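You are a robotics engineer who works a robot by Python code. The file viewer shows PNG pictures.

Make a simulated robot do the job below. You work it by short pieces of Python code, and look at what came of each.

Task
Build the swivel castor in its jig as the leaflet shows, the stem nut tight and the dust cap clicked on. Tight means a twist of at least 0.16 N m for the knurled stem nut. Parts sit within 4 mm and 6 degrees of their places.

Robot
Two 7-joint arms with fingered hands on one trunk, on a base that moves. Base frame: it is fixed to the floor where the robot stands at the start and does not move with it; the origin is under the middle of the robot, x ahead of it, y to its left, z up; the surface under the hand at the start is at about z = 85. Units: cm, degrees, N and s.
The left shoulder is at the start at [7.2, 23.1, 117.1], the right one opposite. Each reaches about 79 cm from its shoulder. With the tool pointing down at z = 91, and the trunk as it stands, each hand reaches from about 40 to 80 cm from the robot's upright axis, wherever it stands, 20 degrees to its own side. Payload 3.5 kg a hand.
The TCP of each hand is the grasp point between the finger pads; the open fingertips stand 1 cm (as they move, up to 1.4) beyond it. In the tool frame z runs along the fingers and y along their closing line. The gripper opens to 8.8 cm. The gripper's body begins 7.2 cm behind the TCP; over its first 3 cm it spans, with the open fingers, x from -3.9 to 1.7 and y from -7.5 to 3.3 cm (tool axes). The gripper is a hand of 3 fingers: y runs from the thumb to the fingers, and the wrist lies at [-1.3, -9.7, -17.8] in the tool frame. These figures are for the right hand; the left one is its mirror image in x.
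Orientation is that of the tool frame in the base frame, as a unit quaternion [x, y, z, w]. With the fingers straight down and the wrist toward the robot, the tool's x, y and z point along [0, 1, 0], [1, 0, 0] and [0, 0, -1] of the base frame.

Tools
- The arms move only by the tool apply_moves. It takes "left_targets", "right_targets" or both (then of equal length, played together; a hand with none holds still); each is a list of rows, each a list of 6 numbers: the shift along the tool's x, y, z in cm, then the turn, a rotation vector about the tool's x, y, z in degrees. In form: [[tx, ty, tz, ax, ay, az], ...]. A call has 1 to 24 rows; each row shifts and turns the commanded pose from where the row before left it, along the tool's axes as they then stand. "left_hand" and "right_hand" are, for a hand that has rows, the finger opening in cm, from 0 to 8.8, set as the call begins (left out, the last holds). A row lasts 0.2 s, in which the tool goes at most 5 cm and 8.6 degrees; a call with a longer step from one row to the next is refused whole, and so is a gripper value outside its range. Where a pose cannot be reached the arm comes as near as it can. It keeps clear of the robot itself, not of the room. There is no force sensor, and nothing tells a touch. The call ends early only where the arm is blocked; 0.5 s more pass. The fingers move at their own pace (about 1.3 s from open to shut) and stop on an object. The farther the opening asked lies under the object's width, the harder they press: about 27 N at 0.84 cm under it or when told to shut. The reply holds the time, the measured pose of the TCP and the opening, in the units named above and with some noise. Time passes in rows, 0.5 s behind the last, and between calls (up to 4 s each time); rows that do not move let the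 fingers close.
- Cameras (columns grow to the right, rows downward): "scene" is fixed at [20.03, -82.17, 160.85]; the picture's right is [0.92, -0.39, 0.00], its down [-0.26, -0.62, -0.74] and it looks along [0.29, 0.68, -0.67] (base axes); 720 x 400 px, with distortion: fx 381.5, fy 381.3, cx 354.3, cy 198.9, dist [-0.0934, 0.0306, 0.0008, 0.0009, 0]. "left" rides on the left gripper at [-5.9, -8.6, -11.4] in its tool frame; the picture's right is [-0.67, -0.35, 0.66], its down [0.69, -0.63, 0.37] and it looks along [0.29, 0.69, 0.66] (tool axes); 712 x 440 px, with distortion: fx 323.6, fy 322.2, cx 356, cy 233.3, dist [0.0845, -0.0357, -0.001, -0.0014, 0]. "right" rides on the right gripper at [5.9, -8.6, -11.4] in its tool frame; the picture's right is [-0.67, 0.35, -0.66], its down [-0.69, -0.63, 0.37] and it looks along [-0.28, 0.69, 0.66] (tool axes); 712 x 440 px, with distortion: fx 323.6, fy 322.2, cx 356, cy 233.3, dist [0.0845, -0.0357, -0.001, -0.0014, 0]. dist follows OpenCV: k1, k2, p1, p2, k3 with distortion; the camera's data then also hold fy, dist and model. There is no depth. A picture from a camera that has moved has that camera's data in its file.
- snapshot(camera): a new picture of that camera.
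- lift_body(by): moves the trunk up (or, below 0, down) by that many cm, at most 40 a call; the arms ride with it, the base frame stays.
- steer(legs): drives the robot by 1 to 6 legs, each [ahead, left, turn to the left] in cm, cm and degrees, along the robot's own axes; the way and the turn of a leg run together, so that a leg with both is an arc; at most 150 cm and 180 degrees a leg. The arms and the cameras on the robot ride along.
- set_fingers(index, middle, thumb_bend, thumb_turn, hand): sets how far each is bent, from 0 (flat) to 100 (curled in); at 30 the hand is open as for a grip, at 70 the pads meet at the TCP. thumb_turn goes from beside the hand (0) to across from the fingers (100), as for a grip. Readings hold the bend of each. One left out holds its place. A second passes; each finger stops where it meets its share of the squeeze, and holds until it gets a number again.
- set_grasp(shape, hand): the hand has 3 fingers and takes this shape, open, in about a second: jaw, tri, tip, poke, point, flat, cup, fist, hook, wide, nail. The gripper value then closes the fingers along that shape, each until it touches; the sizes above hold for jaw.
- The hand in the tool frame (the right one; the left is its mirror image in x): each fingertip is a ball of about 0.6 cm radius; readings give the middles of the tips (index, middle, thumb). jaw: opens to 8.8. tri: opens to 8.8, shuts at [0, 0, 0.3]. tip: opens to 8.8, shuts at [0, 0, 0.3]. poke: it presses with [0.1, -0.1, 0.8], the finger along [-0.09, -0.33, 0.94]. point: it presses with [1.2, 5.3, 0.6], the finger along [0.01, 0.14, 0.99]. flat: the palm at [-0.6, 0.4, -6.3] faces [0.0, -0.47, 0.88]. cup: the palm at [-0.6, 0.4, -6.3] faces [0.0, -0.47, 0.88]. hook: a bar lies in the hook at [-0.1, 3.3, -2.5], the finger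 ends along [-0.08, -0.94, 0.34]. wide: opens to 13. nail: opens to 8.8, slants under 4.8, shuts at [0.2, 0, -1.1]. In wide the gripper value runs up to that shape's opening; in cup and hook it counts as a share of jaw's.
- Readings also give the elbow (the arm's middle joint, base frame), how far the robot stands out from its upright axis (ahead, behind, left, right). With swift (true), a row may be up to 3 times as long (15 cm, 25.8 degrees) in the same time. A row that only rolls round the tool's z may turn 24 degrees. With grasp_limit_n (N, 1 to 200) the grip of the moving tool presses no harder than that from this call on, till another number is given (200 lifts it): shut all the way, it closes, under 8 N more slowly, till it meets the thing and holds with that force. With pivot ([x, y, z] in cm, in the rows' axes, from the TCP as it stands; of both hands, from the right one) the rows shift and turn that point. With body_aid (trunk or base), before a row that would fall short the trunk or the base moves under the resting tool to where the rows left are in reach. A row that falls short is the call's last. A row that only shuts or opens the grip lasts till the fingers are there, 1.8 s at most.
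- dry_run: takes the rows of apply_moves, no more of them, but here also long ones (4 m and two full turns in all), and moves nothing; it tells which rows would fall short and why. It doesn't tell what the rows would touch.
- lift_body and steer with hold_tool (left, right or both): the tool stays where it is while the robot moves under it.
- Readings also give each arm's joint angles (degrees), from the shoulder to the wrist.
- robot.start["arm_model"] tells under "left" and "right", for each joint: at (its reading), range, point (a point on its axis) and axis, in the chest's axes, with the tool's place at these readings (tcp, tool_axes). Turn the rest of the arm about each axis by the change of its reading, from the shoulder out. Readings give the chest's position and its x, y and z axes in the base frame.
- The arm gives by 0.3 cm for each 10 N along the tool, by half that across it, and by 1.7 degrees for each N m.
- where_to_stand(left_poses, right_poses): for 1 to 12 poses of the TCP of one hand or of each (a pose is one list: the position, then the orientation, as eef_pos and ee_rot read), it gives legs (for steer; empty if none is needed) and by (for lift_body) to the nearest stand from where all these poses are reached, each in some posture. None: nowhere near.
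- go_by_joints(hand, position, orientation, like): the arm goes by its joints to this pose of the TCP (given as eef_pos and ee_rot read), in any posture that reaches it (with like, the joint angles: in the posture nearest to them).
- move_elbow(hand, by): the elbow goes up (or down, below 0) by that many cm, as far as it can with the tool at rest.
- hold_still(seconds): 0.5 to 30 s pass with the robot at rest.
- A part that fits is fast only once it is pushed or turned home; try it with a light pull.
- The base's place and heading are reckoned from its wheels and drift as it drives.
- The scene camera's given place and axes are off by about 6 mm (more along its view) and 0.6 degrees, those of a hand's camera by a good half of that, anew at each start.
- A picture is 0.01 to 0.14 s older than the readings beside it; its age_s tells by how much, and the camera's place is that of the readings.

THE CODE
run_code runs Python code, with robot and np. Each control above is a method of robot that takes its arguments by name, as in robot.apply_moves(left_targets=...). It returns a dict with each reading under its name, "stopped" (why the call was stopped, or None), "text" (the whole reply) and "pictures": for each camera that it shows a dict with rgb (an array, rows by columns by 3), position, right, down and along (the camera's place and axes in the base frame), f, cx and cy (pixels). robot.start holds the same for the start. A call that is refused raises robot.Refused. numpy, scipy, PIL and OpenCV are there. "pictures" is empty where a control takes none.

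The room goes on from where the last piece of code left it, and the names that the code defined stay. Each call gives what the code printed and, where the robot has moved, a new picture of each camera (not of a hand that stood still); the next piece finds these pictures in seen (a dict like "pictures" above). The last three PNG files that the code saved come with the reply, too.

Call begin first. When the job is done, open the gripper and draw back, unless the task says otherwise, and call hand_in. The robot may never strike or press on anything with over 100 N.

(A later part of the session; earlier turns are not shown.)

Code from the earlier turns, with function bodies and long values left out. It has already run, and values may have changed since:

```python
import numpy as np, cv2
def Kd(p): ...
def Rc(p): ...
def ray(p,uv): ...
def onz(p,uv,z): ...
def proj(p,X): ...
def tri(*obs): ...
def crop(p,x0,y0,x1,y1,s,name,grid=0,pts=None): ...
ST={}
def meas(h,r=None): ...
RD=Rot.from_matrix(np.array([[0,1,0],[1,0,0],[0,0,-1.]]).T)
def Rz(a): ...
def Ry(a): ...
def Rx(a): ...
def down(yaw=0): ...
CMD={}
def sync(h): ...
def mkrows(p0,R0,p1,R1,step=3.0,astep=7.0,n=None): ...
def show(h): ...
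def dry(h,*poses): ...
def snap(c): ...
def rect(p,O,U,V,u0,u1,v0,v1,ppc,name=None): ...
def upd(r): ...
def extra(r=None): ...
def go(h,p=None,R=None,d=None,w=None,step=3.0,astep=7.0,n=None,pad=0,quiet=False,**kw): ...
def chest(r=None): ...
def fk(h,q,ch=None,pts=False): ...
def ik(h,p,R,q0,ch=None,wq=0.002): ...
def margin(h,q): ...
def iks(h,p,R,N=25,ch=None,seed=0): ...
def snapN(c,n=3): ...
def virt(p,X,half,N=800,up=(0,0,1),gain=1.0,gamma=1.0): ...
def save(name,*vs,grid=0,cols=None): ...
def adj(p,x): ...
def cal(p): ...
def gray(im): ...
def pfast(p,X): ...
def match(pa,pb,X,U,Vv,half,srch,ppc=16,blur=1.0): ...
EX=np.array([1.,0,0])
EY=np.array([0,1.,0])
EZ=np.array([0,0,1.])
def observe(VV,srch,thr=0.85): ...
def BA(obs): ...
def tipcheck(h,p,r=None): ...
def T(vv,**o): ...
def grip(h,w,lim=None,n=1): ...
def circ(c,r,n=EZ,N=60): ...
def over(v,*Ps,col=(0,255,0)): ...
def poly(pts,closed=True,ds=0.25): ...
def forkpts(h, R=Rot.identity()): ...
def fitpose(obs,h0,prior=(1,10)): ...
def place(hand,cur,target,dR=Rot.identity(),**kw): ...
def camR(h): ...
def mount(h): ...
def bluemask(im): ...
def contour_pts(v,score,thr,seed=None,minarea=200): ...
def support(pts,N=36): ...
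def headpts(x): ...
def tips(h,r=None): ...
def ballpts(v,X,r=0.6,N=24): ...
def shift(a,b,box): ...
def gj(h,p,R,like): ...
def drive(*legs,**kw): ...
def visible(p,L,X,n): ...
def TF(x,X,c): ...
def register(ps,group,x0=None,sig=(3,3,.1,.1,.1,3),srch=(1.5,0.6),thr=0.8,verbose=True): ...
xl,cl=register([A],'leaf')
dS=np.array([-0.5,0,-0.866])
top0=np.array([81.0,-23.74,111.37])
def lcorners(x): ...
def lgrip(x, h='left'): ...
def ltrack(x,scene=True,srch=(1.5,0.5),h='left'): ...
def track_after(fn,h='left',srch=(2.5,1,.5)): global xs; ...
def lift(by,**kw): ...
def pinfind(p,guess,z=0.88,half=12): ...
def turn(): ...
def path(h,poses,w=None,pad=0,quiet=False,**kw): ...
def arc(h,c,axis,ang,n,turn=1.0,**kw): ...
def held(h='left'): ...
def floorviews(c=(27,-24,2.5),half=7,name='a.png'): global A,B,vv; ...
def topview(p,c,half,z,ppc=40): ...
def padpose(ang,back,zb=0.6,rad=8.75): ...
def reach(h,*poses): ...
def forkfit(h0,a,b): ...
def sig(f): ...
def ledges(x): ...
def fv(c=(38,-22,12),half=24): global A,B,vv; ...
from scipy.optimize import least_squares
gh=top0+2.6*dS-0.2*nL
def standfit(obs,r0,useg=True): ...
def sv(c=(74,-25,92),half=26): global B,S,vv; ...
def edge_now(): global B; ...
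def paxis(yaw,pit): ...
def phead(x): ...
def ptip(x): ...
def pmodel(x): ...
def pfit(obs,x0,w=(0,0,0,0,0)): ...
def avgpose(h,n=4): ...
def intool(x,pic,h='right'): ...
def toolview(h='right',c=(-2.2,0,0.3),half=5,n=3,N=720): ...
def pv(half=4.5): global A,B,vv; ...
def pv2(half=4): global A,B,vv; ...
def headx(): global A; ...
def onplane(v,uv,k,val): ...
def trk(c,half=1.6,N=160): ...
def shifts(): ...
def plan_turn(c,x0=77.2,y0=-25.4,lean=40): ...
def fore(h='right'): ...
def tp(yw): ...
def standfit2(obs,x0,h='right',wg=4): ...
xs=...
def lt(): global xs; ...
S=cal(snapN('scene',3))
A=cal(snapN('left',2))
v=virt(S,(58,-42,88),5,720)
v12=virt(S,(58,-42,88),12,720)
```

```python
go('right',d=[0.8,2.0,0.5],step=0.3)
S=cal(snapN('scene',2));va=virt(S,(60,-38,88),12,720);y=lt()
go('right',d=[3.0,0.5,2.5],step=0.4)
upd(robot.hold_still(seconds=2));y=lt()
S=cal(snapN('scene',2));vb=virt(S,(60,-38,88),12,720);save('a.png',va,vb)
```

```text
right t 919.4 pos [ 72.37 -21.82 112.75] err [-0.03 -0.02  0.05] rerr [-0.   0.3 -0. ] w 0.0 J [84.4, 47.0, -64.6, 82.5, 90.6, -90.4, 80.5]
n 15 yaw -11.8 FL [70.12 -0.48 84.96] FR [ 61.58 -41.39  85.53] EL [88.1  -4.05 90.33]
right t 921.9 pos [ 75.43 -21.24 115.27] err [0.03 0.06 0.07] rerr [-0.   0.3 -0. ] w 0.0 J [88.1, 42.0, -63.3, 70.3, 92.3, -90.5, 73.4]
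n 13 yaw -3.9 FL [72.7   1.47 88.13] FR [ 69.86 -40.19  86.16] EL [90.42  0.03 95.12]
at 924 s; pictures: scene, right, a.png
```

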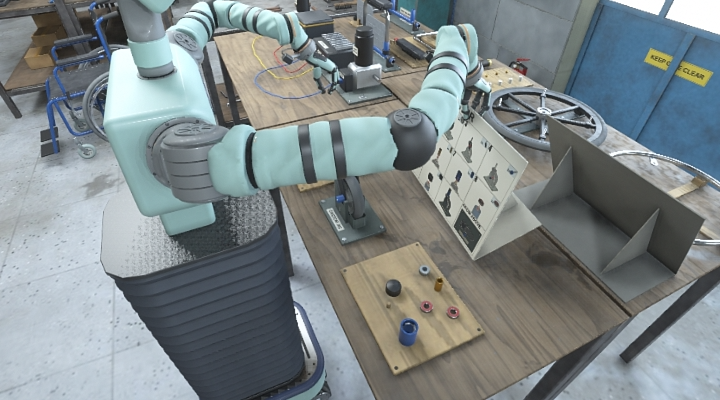

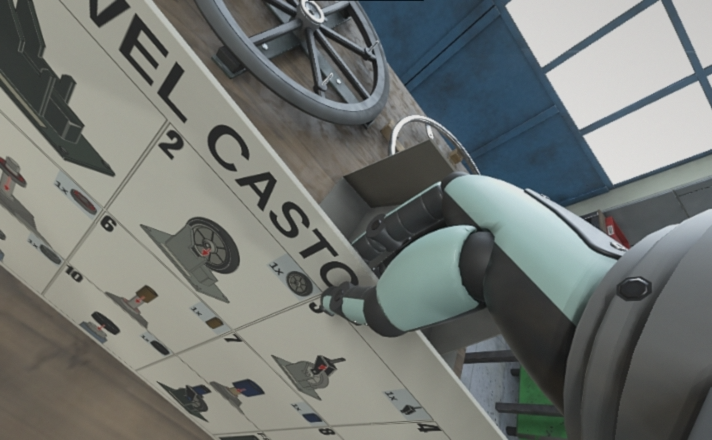

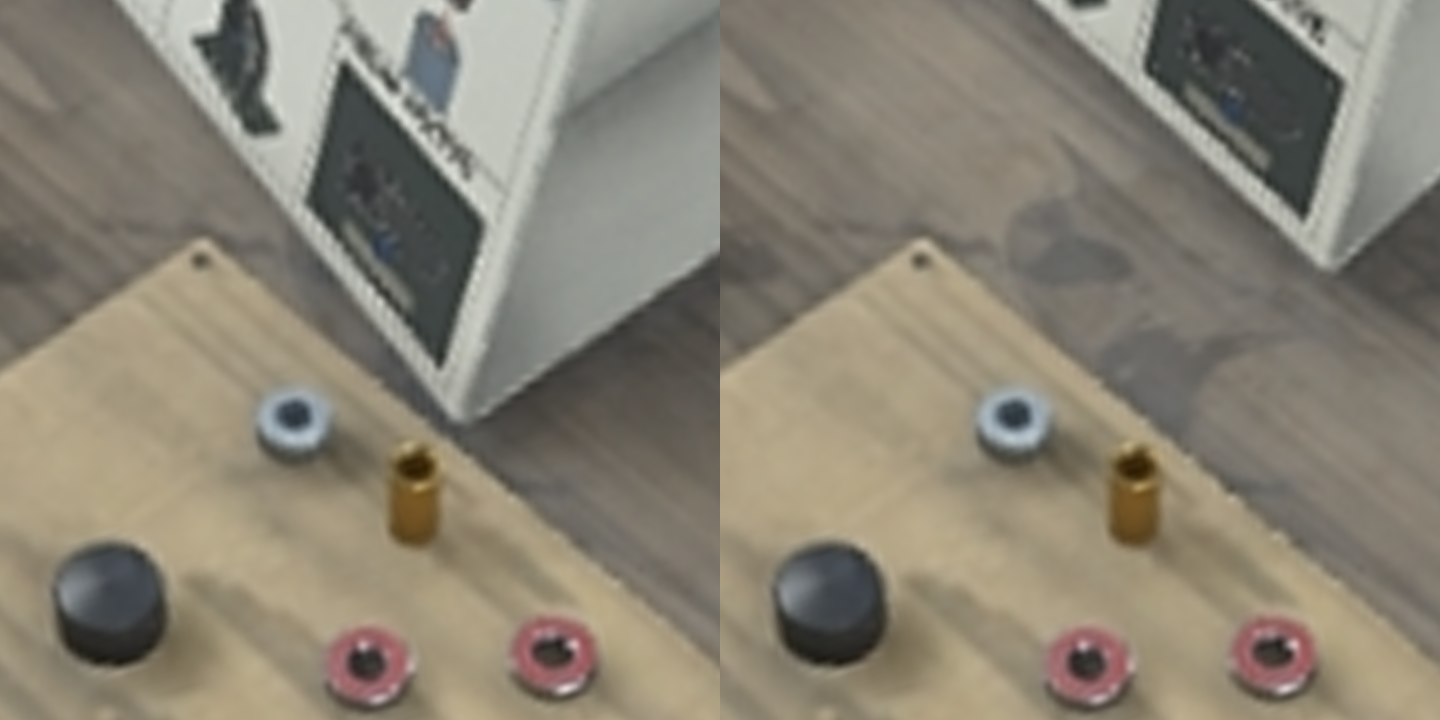

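```python
R_=CMD['right'][1]
go('right',(75.6,-23.3,115.0),R_,step=0.4,pad=5)
P=[((75.6,-23.4,114.0),R_),((75.9,-23.5,112.8),R_),((76.8,-23.5,112.0),Ry(1)*R_),((78,-23.6,111.5),Ry(2)*R_),((79.0,-23.6,111.1),Ry(3)*R_),((79.8,-23.6,110.75),Ry(4)*R_)]
assert reach('right',*P)
path('right',P)
def lt(pit=-19):
    global xs
    import io,contextlib
    best=None;ps=[cal(snapN('right',1))]
    for yw in (0,-6,6,-12,12):
        R=Rz(yw)*Ry(pit);x=np.r_[meas('right')[0]-R.apply(gh-cl)-cl,R.as_rotvec(degrees=True)]
        f=io.StringIO()
        with contextlib.redirect_stdout(f): r=register(ps,'leaf',x,sig=(1,1,1,8,8,8),srch=(2.5,0.8))
        if r[0] is None: continue
        n=int(f.getvalue().split(' n ')[1].split()[0])
        if best is None or n>best[0]: best=(n,r[0])
        if n>=12: break
    if best is None: print('lost');return
    xs=best[1];C=lcorners(xs);d=C['FL']-C['FR'];y=np.degrees(np.arctan2(-d[0],d[1]));print('n',best[0],'yaw %.1f'%y,'FL',C['FL'],'FR',C['FR'],'EL',C['EL']);return y
y=lt(-8)
```

```text
right t 926.3 pos [ 75.62 -23.35 114.99] err [ 0.02 -0.05 -0.01] rerr [-0.   0.3  0.1] w 0.0 J [86.8, 44.3, -62.5, 71.0, 92.4, -89.7, 71.2]
right t 928.0 pos [ 79.68 -23.54 110.83] err [-0.12  0.06  0.08] rerr [0.1 0.2 0.2] w 0.0 J [86.7, 32.9, -61.3, 46.6, 91.5, -84.0, 55.1]
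n 11 yaw -12.7 FL [72.8  -0.27 85.02] FR [ 63.61 -41.05  85.  ] EL [91.39 -4.35 86.65]
at 928 s; pictures: scene, right
```

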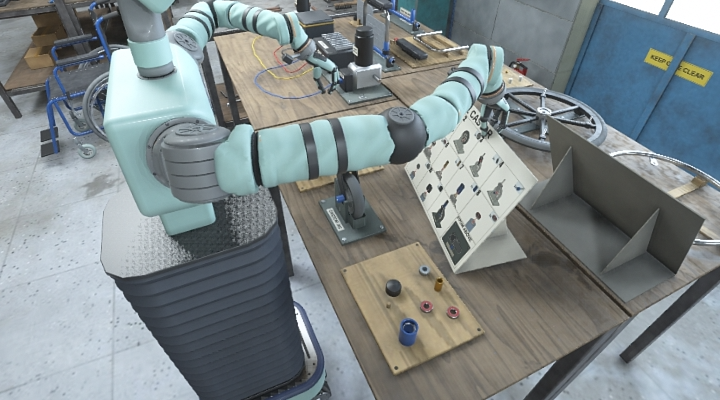

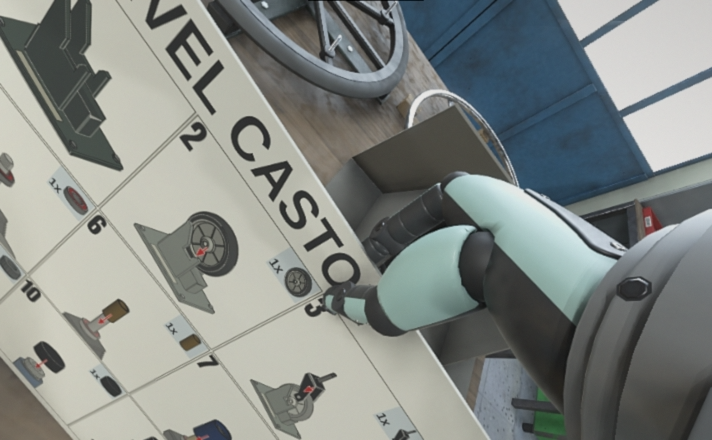

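```python
grip('right',0,lim=200,n=2)
for i in range(6):
    t=(CMD['right'][0],Rz(4)*CMD['right'][1])
    if not reach('right',t): break
    go('right',*t,astep=1.0,quiet=True);y=lt(-5)
    if y is None or y>-1.5: break
show('right');held('right')
```

```text
right t 928.6 pos [ 79.69 -23.58 110.83] err [-0.11  0.02  0.08] rerr [0.  0.3 0.3] w 0.0 J [86.8, 32.8, -61.4, 46.5, 91.5, -84.0, 55.2]
[[0.5, 0.46, 0.39], [-0.91, 0.18, 0.08], [0.16, -0.56, 0.2]] [70.0, 72.0, 70.0, 100.0]
n 12 yaw -10.9 FL [72.41 -0.25 85.03] FR [ 64.49 -41.3   84.99] EL [91.1  -3.76 86.81]
n 12 yaw -5.9 FL [70.4  -0.97 84.99] FR [ 66.1  -42.55  84.89] EL [89.33 -2.84 86.78]
n 12 yaw -1.5 FL [68.65 -1.66 84.99] FR [ 67.55 -43.45  84.87] EL [87.67 -2.07 86.73]
n 12 yaw 2.7 FL [66.79 -2.83 85.06] FR [ 68.73 -44.58  85.03] EL [85.8  -1.84 86.71]
right t 933.0 pos [ 79.79 -23.58 110.88] err [-0.01  0.02  0.13] rerr [-0.2  0.6  0. ] w 0.0 J [85.5, 32.2, -56.5, 42.9, 96.0, -82.0, 33.4]
   tips [[0.5, 0.46, 0.39], [-1.01, 0.23, 0.09], [-0.01, -0.6, 0.23]] w 0.0
at 933 s; pictures: scene, right
```

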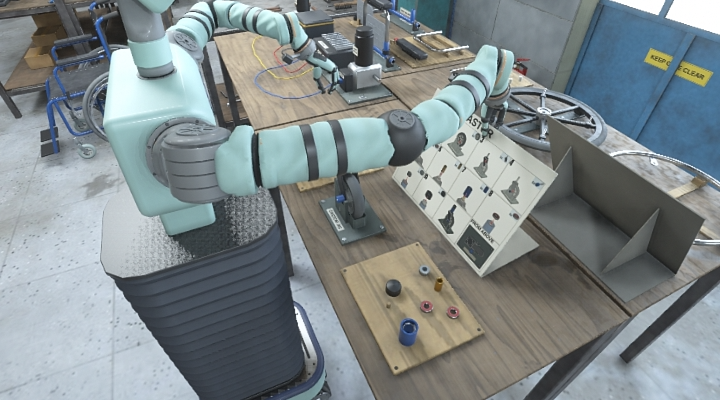

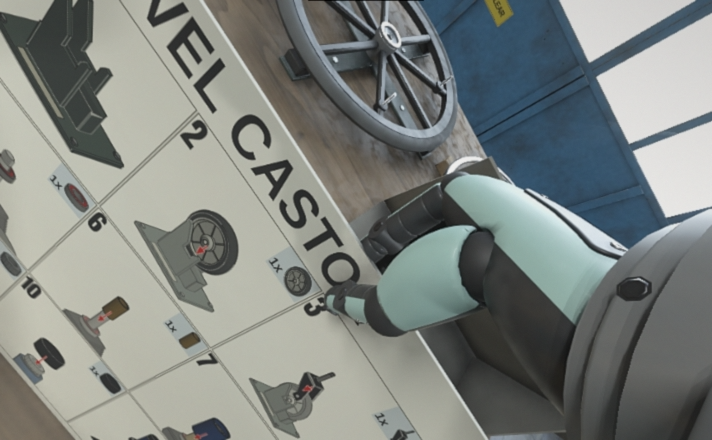

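```python
go('right',R=Rz(-5)*CMD['right'][1],astep=1.0,quiet=True);y=lt(-5)
go('right',d=[0.4,0,-1.15],step=0.25);y=lt(-1)
grip('right',4.0,n=4)
y=lt(0)
```

```text
n 11 yaw 3.5 FL [66.71 -2.98 85.09] FR [ 69.26 -44.71  84.98] EL [85.69 -1.73 86.79]
right t 935.6 pos [ 80.3  -23.44 109.85] err [0.1  0.16 0.25] rerr [-0.4  0.5 -0. ] w 0.0 J [85.4, 31.1, -57.8, 41.6, 93.2, -80.8, 38.4]
n 8 yaw 6.6 FL [63.95 -4.   84.97] FR [ 68.73 -45.53  84.92] EL [82.91 -1.71 85.14]
right t 937.8 pos [ 80.28 -23.59 109.63] err [0.08 0.01 0.03] rerr [-0.  -0.2  0.1] w 4.02 J [85.0, 31.3, -57.8, 42.3, 92.8, -80.1, 38.4]
[[0.48, 2.62, 0.22], [-0.94, 2.6, 0.31], [-0.01, -2.71, 0.21]] [52.0, 52.0, 50.0, 100.0]
n 7 yaw 6.7 FL [63.71 -4.21 84.91] FR [ 68.59 -45.72  84.88] EL [82.66 -1.87 84.89]
at 938 s; pictures: scene, right
```

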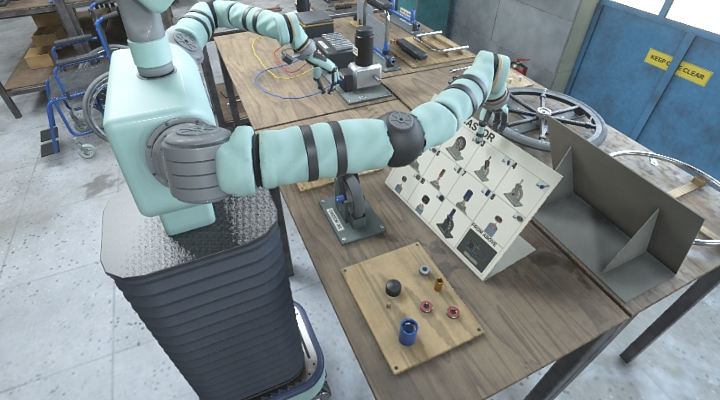

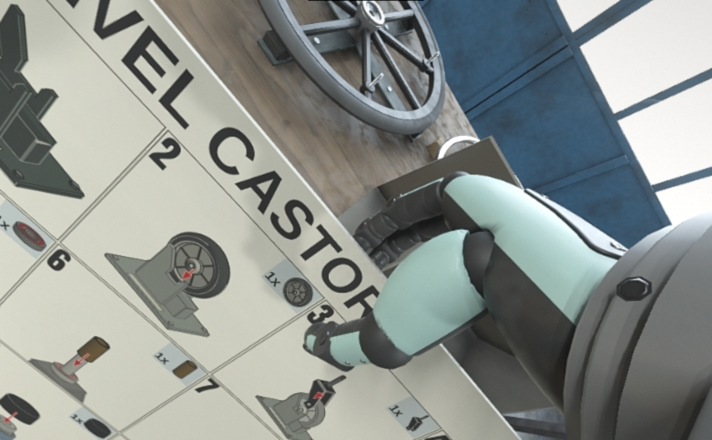

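```python
grip('right',0,lim=200,n=4)
for i in range(10):
    t=(CMD['right'][0]+[0,0,0.03],Rz(-2.5)*CMD['right'][1])
    if not reach('right',t): break
    go('right',*t,astep=1.0,quiet=True);y=lt(0)
    if y is None or y<0.8: break
grip('right',5.5,n=4)
y=lt(0)
t=(CMD['right'][0]+[1.0,0,5.0],Ry(-6)*CMD['right'][1])
if reach('right',t): go('right',*t,step=1.0)
```

```text
right t 940.5 pos [ 80.28 -23.61 109.6 ] err [ 0.08 -0.01  0.  ] rerr [-0.1  0.1 -0.1] w 0.0 J [85.0, 31.3, -57.8, 42.2, 92.9, -80.2, 38.3]
[[0.52, 0.24, 0.29], [-0.99, 0.23, 0.3], [0.12, -0.77, 0.06]] [71.0, 71.0, 67.0, 100.0]
n 7 yaw 6.3 FL [64.07 -4.05 85.11] FR [ 68.68 -45.6   85.04] EL [83.04 -1.84 85.21]
n 7 yaw 5.7 FL [64.22 -3.89 85.  ] FR [ 68.38 -45.48  84.84] EL [83.21 -1.88 85.05]
n 7 yaw 4.5 FL [64.83 -3.78 85.09] FR [ 68.11 -45.46  85.1 ] EL [83.86 -2.18 85.27]
n 7 yaw 3.0 FL [65.33 -3.23 84.99] FR [ 67.5  -44.97  84.83] EL [84.4  -2.13 85.18]
n 7 yaw 1.9 FL [65.94 -2.94 85.15] FR [ 67.29 -44.72  85.11] EL [85.02 -2.22 85.47]
n 7 yaw 0.2 FL [66.49 -2.62 84.99] FR [ 66.66 -44.43  84.89] EL [85.58 -2.44 85.34]
right t 947.9 pos [ 80.3  -23.57 109.73] err [ 0.1   0.03 -0.05] rerr [ 0.  -0.1  0.3] w 5.31 J [86.3, 30.8, -61.1, 43.9, 88.5, -83.6, 58.4]
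[[0.43, 3.32, 0.3], [-0.94, 3.44, 0.32], [-0.03, -3.37, 0.19]] [45.0, 45.0, 47.0, 100.0]
n 6 yaw -0.1 FL [66.41 -2.53 85.08] FR [ 66.35 -44.34  84.96] EL [85.51 -2.46 85.05]
right t 949.5 pos [ 81.15 -23.66 114.97] err [-0.05 -0.06  0.19] rerr [-0.2  0.1  0.4] w 5.31 J [89.5, 34.0, -62.1, 48.2, 87.3, -82.5, 60.7]
at 950 s; pictures: scene, right
```

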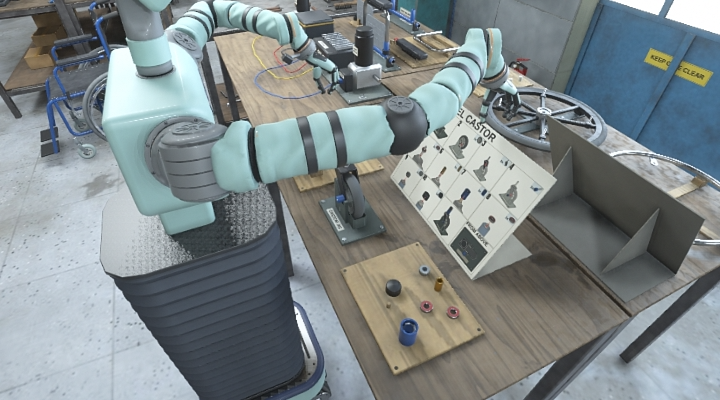

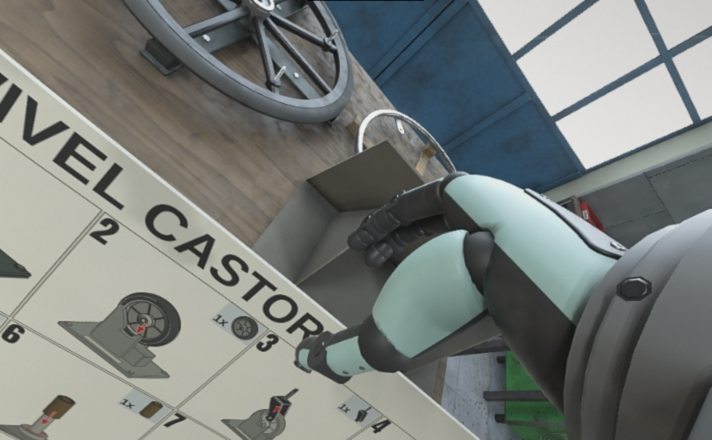

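```python
go('right',(76,-26,120),down(5),w=8.8)
Rr=Rz(25)*Ry(-5)*RD
go('right',(63,-36,112),Rr)
views=[]
def leafrect(P,y0=-21,y1=21,d0=0,d1=30.4,ppc=34):
    return rect(P,top0+[0.2,0.2,0],-EY,dS,y0,y1,d0,d1,ppc)
for p in [(62.5,-38,104),(62.5,-24,104)]:
    t=(np.array(p,float),Rr)
    if reach('right',t): go('right',*t)
    views.append(leafrect(cal(snapN('right',4))))
from PIL import Image
for i,v in enumerate(views): Image.fromarray(np.asarray(v).astype(np.uint8)).save('l%d.png'%i)
```

```text
right t 950.7 pos [ 76.03 -25.96 120.02] err [0.03 0.04 0.02] rerr [-0.2  0.2 -0.2] w 8.33 J [88.2, 48.3, -58.5, 70.9, 94.5, -90.0, 63.8]
right t 953.2 pos [ 63.06 -35.96 112.04] err [0.06 0.04 0.04] rerr [-0.1  0.1  0.1] w 8.33 J [57.4, 80.7, -46.5, 109.8, 95.2, -64.0, 39.4]
right t 954.2 pos [ 62.57 -37.97 104.07] err [0.07 0.03 0.07] rerr [-0.1  0.1  0.1] w 8.33 J [48.6, 80.6, -50.0, 109.3, 85.1, -51.7, 35.2]
right t 956.3 pos [ 62.56 -24.03 103.93] err [ 0.06 -0.03 -0.07] rerr [-0.2  0.1 -0. ] w 8.33 J [58.6, 61.4, -55.2, 113.5, 71.6, -70.8, 63.6]
at 956 s; pictures: scene, right, l0.png, l1.png
```

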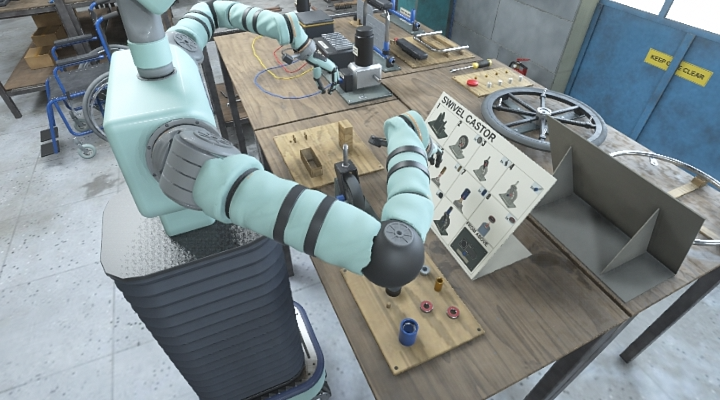

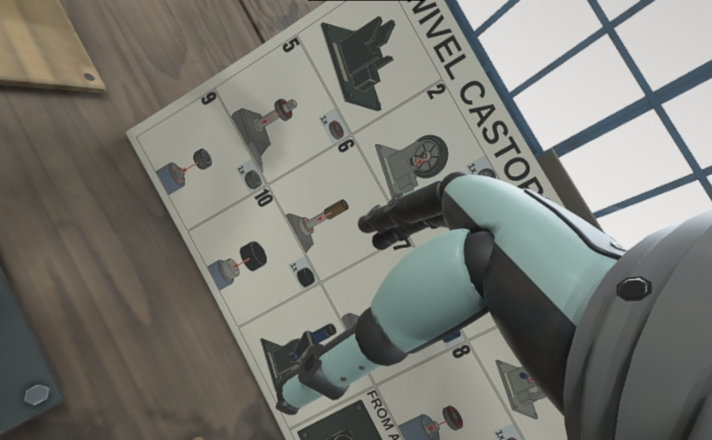

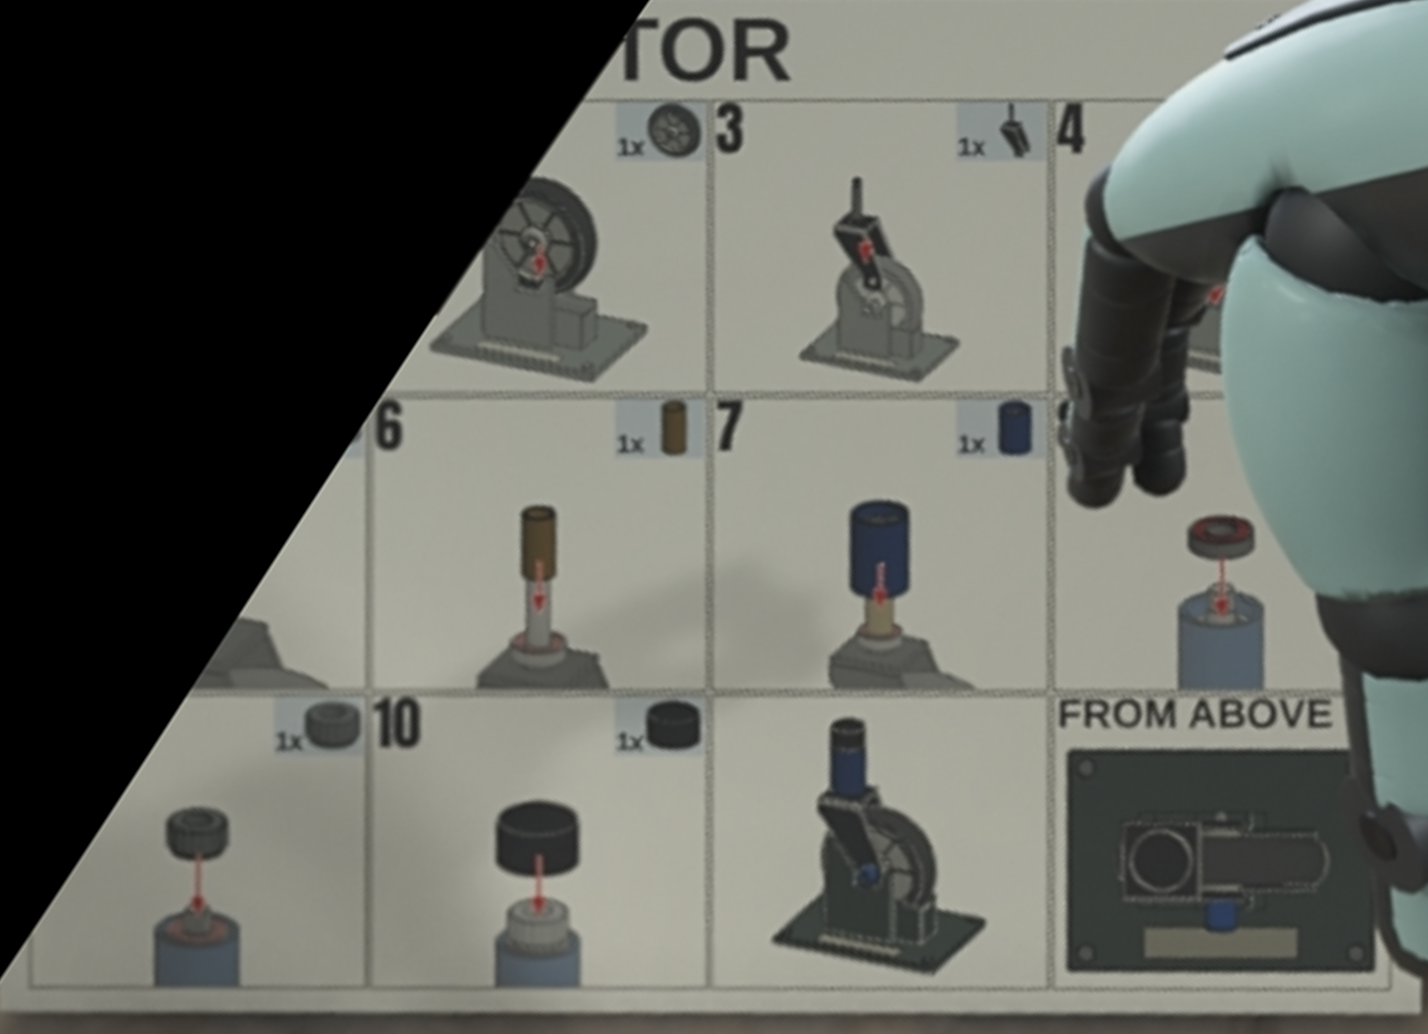

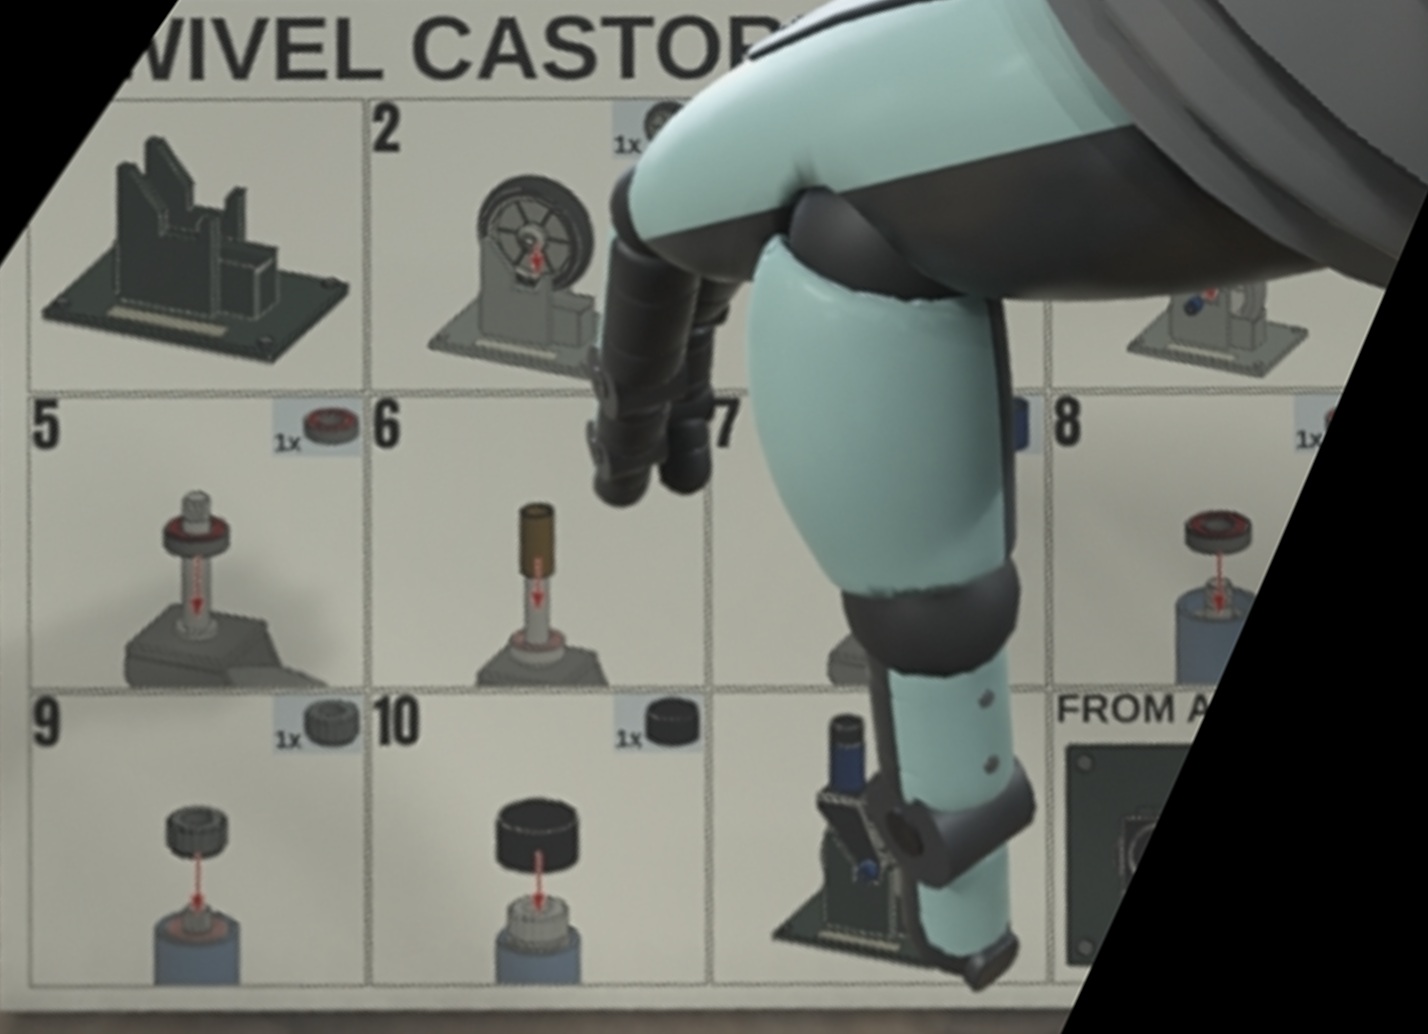

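```python
go('right',(58,-42,106),down(20))
bx,by,_=ST['r']['robot x, y, heading']
drive([2-bx,-9-by,0]);lift(2)
upd(robot.set_grasp(shape='tri',hand='right'))
t=(np.array([57,-52,96]),down(30))
assert reach('right',t);go('right',*t)
B=cal(snapN('right',4));xo=register([B],'rt')[0];print(meas('left')[0])
save('a.png',virt(B,(54,-44,86.5),10,900),grid=50)
```

```text
right t 958.7 pos [ 58.11 -41.92 106.06] err [0.11 0.08 0.06] rerr [0. 0. 0.] w 8.33 J [46.5, 91.7, -48.4, 115.6, 92.2, -54.3, 38.5]
base [2.14, -8.99, 0.8]
chest [0.5, -9.25, 127.15] [-34.6, 10.9]
right t 964.0 pos [ 56.76 -51.91  96.14] err [-0.24  0.09  0.14] rerr [0.1 0.1 0.2] w 8.64 J [39.1, 67.6, -41.4, 69.7, 111.5, -55.5, -18.0]
rt n 1 rms 0.0 x [-0.31 -0.32 -0.   -0.    0.    0.02] c [ 50.1 -42.7  86.1]
[ 43.83  15.32 111.05]
at 964 s; pictures: scene, right, left, a.png
```

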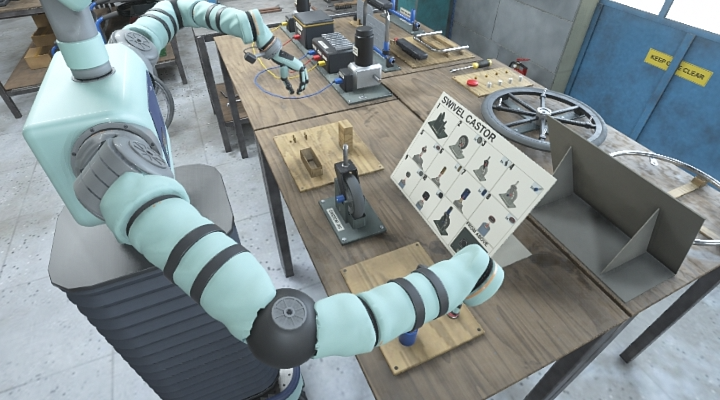

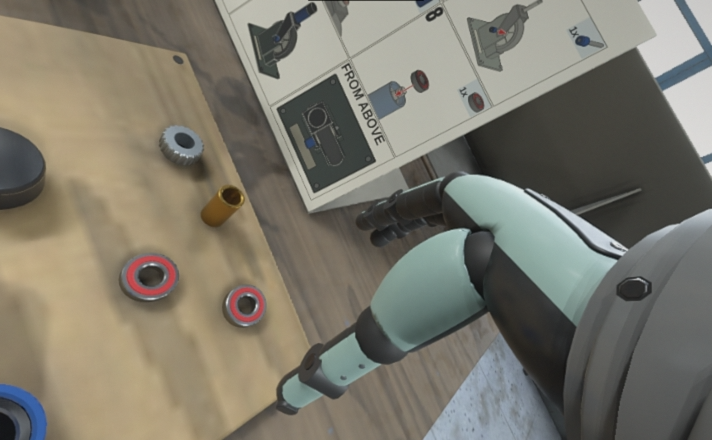

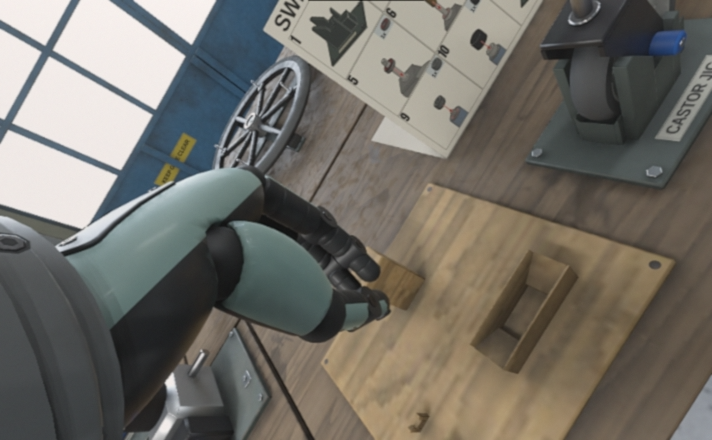

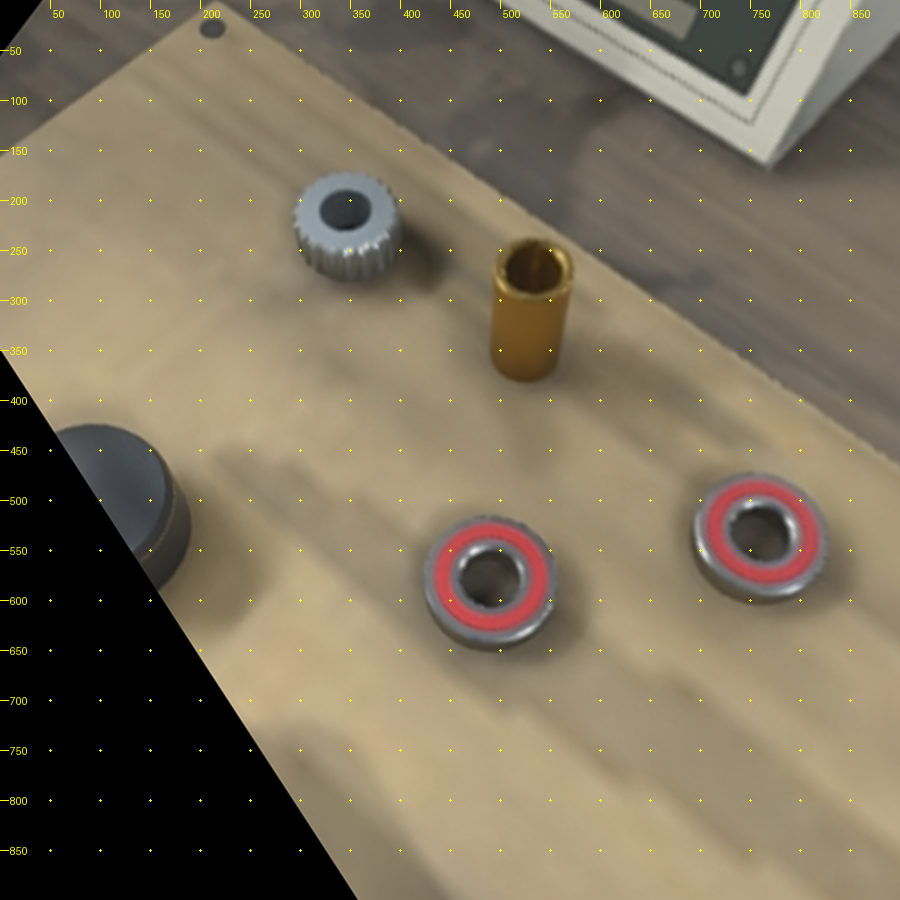

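```python
def redscore(im):
    f=im.astype(float);return (f[...,0]-f[...,1])/(f.sum(-1)/3+15)
def edgepts(score,thr,minarea=60):
    m=(cv2.GaussianBlur(score.astype(np.float32),(0,0),1.0)>thr).astype(np.uint8)
    cs,_=cv2.findContours(m,cv2.RETR_LIST,cv2.CHAIN_APPROX_NONE)
    cs=[c[:,0,:] for c in cs if cv2.contourArea(c)>minarea]
    return np.vstack(cs).astype(float) if cs else np.zeros((0,2))
def rays(v,uv):
    d=np.array(v['along'])+np.outer((uv[:,0]-v['cx'])/v['f'],v['right'])+np.outer((uv[:,1]-v['cy'])/v['fy'],v['down']);return d
def toplane(v,uv,c,n):
    d=rays(v,uv);o=np.array(v['position']);t=((c-o)@n)/(d@n);return o+d*t[:,None]
def ringfit(vs,c0,radii,wz=0,freeR=False,n0=EZ,wn=50,thr=0.42,score=redscore,gate=0.25):
    pts=[edgepts(score(v['rgb']),thr) for v in vs]
    n0=np.array(n0,float);e1=np.cross(n0,EY if abs(n0[1])<.9 else EX);e1/=np.linalg.norm(e1);e2=np.cross(n0,e1)
    def un(x):
        n=n0+x[3]*e1+x[4]*e2;return x[:3],n/np.linalg.norm(n),(x[5:] if freeR else np.array(radii))
    def res(x):
        c,n,rr=un(x);o=[]
        for v,p in zip(vs,pts):
            r=np.linalg.norm(toplane(v,p,c,n)-c,axis=1);d=r[:,None]-rr[None];o.append(d[np.arange(len(r)),np.abs(d).argmin(1)])
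        return np.concatenate(o)
    x=np.r_[c0,0,0,radii if freeR else []]
    for sc in (gate,0.08,0.03):
        x=least_squares(lambda x:np.r_[res(x),(x[:3]-c0)@n0*wz,x[3:5]*wn],x,loss='cauchy',f_scale=sc).x
    r=res(x);c,n,rr=un(x);print('ring c',np.round(c,2),'n',np.round(n,3),'r',np.round(rr,3),'inl %d/%d'%((np.abs(r)<0.05).sum(),len(r)))
    return c,n,rr
def ringfit0(vs,c0,radii,**kw):
    # start from the mask's centroid on the plane
    v=vs[0];m=redscore(v['rgb'])>0.42;uv=np.argwhere(m)[:,::-1].astype(float)
    c=toplane(v,uv,np.array(c0,float),EZ).mean(0);return ringfit(vs,c,radii,**kw)
vb1=virt(B,(52.3,-46.7,86.8),2.2,500);vb2=virt(B,(56.9,-50.3,86.8),2.2,500)
c1,_,rr=ringfit0([vb1],(52.3,-46.7,86.8),[0.77,1.19],wz=100,freeR=True)
c2,_,rr2=ringfit0([vb2],(56.9,-50.3,86.8),[0.77,1.19],wz=100,freeR=True)
save('a.png',*[over(v,circ(c,rr[0]),circ(c,rr[1]),circ(c,1.4),circ(c-[0,0,.8],1.4),circ(c,0.62)) for v,c in ((vb1,c1),(vb2,c2))])
```

```text
ring c [ 52.26 -46.66  86.8 ] n [-0.  0.  1.] r [0.835 1.179] inl 1256/1256
ring c [ 56.82 -50.3   86.8 ] n [0. 0. 1.] r [0.841 1.168] inl 1225/1225
at 964 s; pictures: a.png
```

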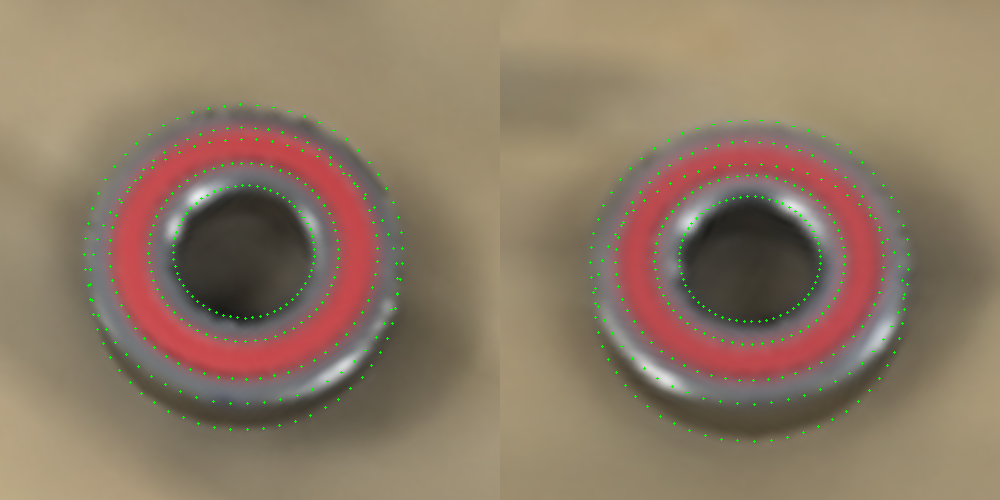

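```python
RR=[0.837,1.175]
def settle(h,tgt,R=None,n=3,it=1,**kw):
    tgt=np.array(tgt,float)
    go(h,tgt+(CMD[h][0]-meas(h)[0]),R,quiet=True,**kw)
    for i in range(it):
        pm,_=avgpose(h,n);go(h,CMD[h][0]+tgt-pm,quiet=True,step=0.5)
    show(h)
Rb=down(5)
t=(c1+[0,0,2.8],Rb);assert reach('right',t)
go('right',c1+[0,0,6],Rb,w=4.4,quiet=True);settle('right',c1+[0,0,2.6],Rb,step=1.5)
tv=toolview(c=(0,0,2.6),half=2.6,N=560)
p,R=avgpose('right',3)
ct,_,_=ringfit([tv],R.inv().apply(c1-p),RR,wz=100,n0=R.inv().apply(EZ))
print('world',p+R.apply(ct))
save('a.png',over(tv,circ(ct,RR[0]),circ(ct,RR[1])))
```

```text
right t 967.9 pos [ 52.22 -46.59  89.35] err [-0.15  0.09  0.18] rerr [ 0.   0.  -0.1] w 4.39 J [30.1, 68.4, -48.6, 92.4, 60.0, -44.9, 48.5]
ring c [-0.06  0.05  2.55] n [-0.     0.021 -1.   ] r [0.837 1.175] inl 1108/1108
world [ 52.276 -46.647  86.8  ]
at 969 s; pictures: scene, right, a.png
```

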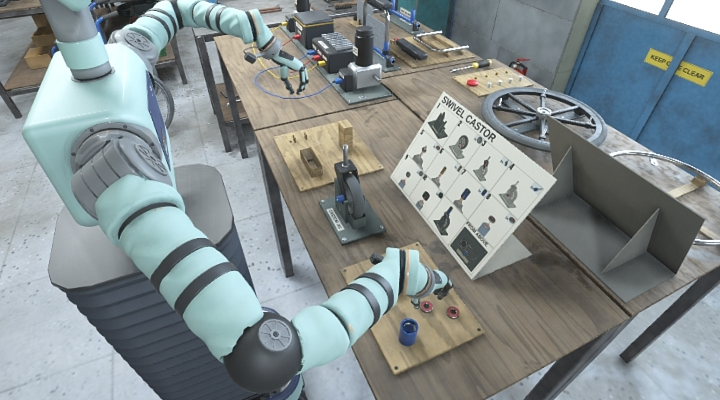

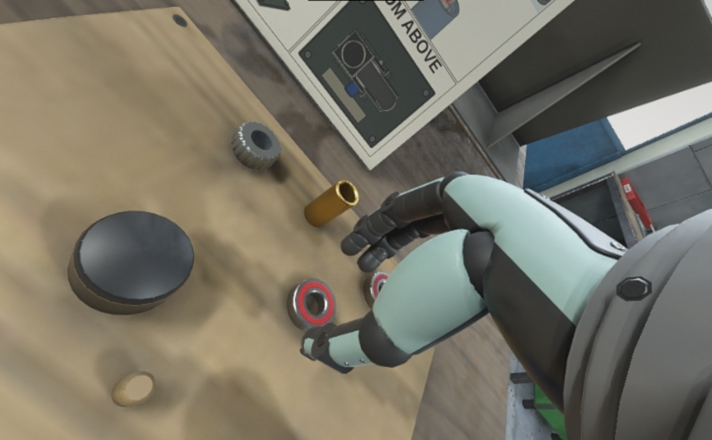

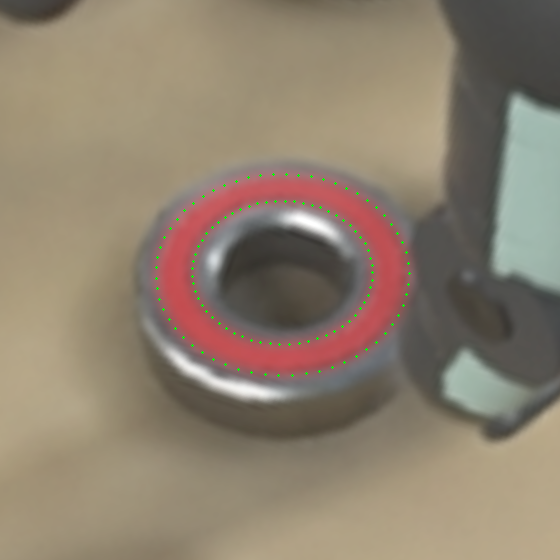

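```python
c1=np.array([52.27,-46.65,86.8])
settle('right',c1+[0.05,0,0.4],Rb,step=0.8)
for i in range(3):
    go('right',d=[0,0,-0.13],quiet=True);pm,_=avgpose('right',3);print(np.round(pm,2),np.round(pm-CMD['right'][0],2),ST['r']['right_fingertips'])
T0=toolview(c=(0,0,0.2),half=3,N=560)
save('a.png',T0)
```

```text
right t 971.2 pos [ 52.45 -46.7   87.25] err [-0.03  0.05  0.05] rerr [ 0.   0.  -0.1] w 4.39 J [29.5, 65.7, -49.1, 89.1, 57.9, -42.9, 47.2]
[ 52.42 -46.66  87.19] [-0.06  0.09  0.12] [[0.7, 2.86, 0.41], [-0.71, 2.82, 0.35], [-0.08, -2.85, 0.3]]
[ 52.46 -46.67  87.02] [-0.02  0.07  0.07] [[0.7, 2.86, 0.41], [-0.67, 2.77, 0.3], [-0.08, -2.85, 0.3]]
[ 52.33 -46.65  87.11] [-0.15  0.09  0.3 ] [[0.7, 2.86, 0.41], [-0.67, 2.77, 0.3], [-0.08, -2.85, 0.3]]
at 976 s; pictures: scene, right, a.png
```

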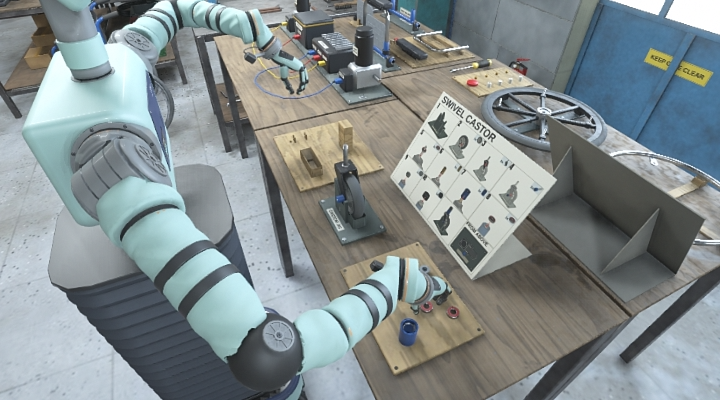

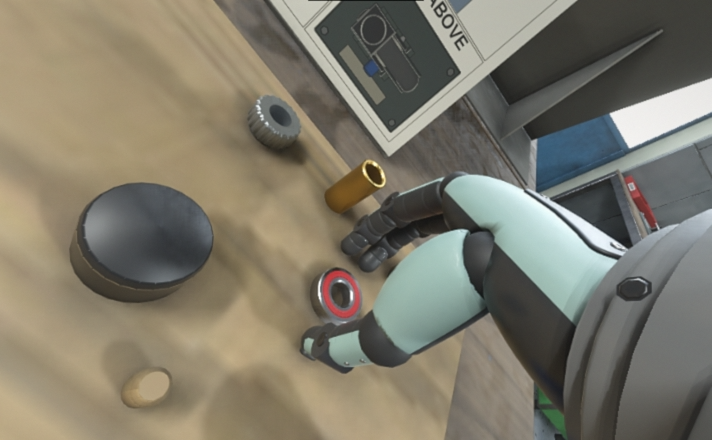

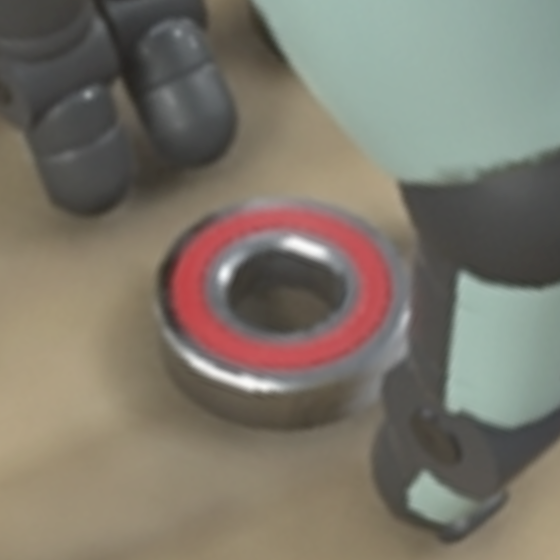

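```python
go('right',d=[-0.05,0,0.08],quiet=True)
grip('right',0,lim=5,n=1);grip('right',0,n=3)
def inhand(c0=(0,0,0.25),wz=3):
    tv=toolview(c=(0,0,0.3),half=3,N=560,n=2)
    c,n,_=ringfit([tv],np.array(c0,float),RR,wz=wz,n0=-EZ,wn=1);return over(tv,circ(c,RR[0],n,30),circ(c,RR[1],n,30)),c,n
T0,c,n=inhand()
go('right',d=[0,0,0.8],step=0.4);T1,c,n=inhand(c);held('right')
upd(robot.hold_still(seconds=8));T2,c,n=inhand(c);held('right')
save('a.png',T0,T1,T2,cols=3)
```

```text
right t 976.7 pos [ 52.31 -46.64  87.13] err [-0.12  0.11  0.24] rerr [ 0.   0.  -0.1] w 3.01 J [29.4, 65.5, -49.2, 88.6, 57.8, -42.4, 46.8]
[[0.69, 2.05, 0.4], [-0.72, 2.0, 0.29], [-0.01, -2.23, 0.27]] [56.0, 57.0, 54.0, 100.0]
right t 977.8 pos [ 52.32 -46.68  87.16] err [-0.11  0.07  0.27] rerr [ 0.   0.  -0.1] w 1.72 J [29.4, 65.5, -49.2, 88.6, 57.8, -42.4, 46.8]
[[0.79, 1.37, 0.38], [-0.69, 1.5, 0.41], [0.01, -2.0, 0.35]] [62.0, 61.0, 59.0, 100.0]
ring c [ 0.19 -0.33 -0.09] n [-0.034  0.027 -0.999] r [0.837 1.175] inl 715/760
right t 978.6 pos [ 52.19 -46.64  87.81] err [-0.24  0.11  0.12] rerr [ 0.   0.  -0.1] w 1.7 J [29.6, 66.4, -48.9, 90.0, 58.5, -43.4, 47.5]
ring c [ 0.21 -0.34 -0.09] n [-0.039  0.033 -0.999] r [0.837 1.175] inl 718/764
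   tips [[0.79, 1.37, 0.38], [-0.69, 1.5, 0.41], [0.01, -2.0, 0.35]] w 1.7
ring c [ 0.2  -0.32 -0.09] n [-0.045  0.011 -0.999] r [0.837 1.175] inl 718/760
   tips [[0.79, 1.37, 0.38], [-0.66, 1.52, 0.34], [0.01, -2.0, 0.35]] w 1.87
at 987 s; pictures: scene, right, a.png
```

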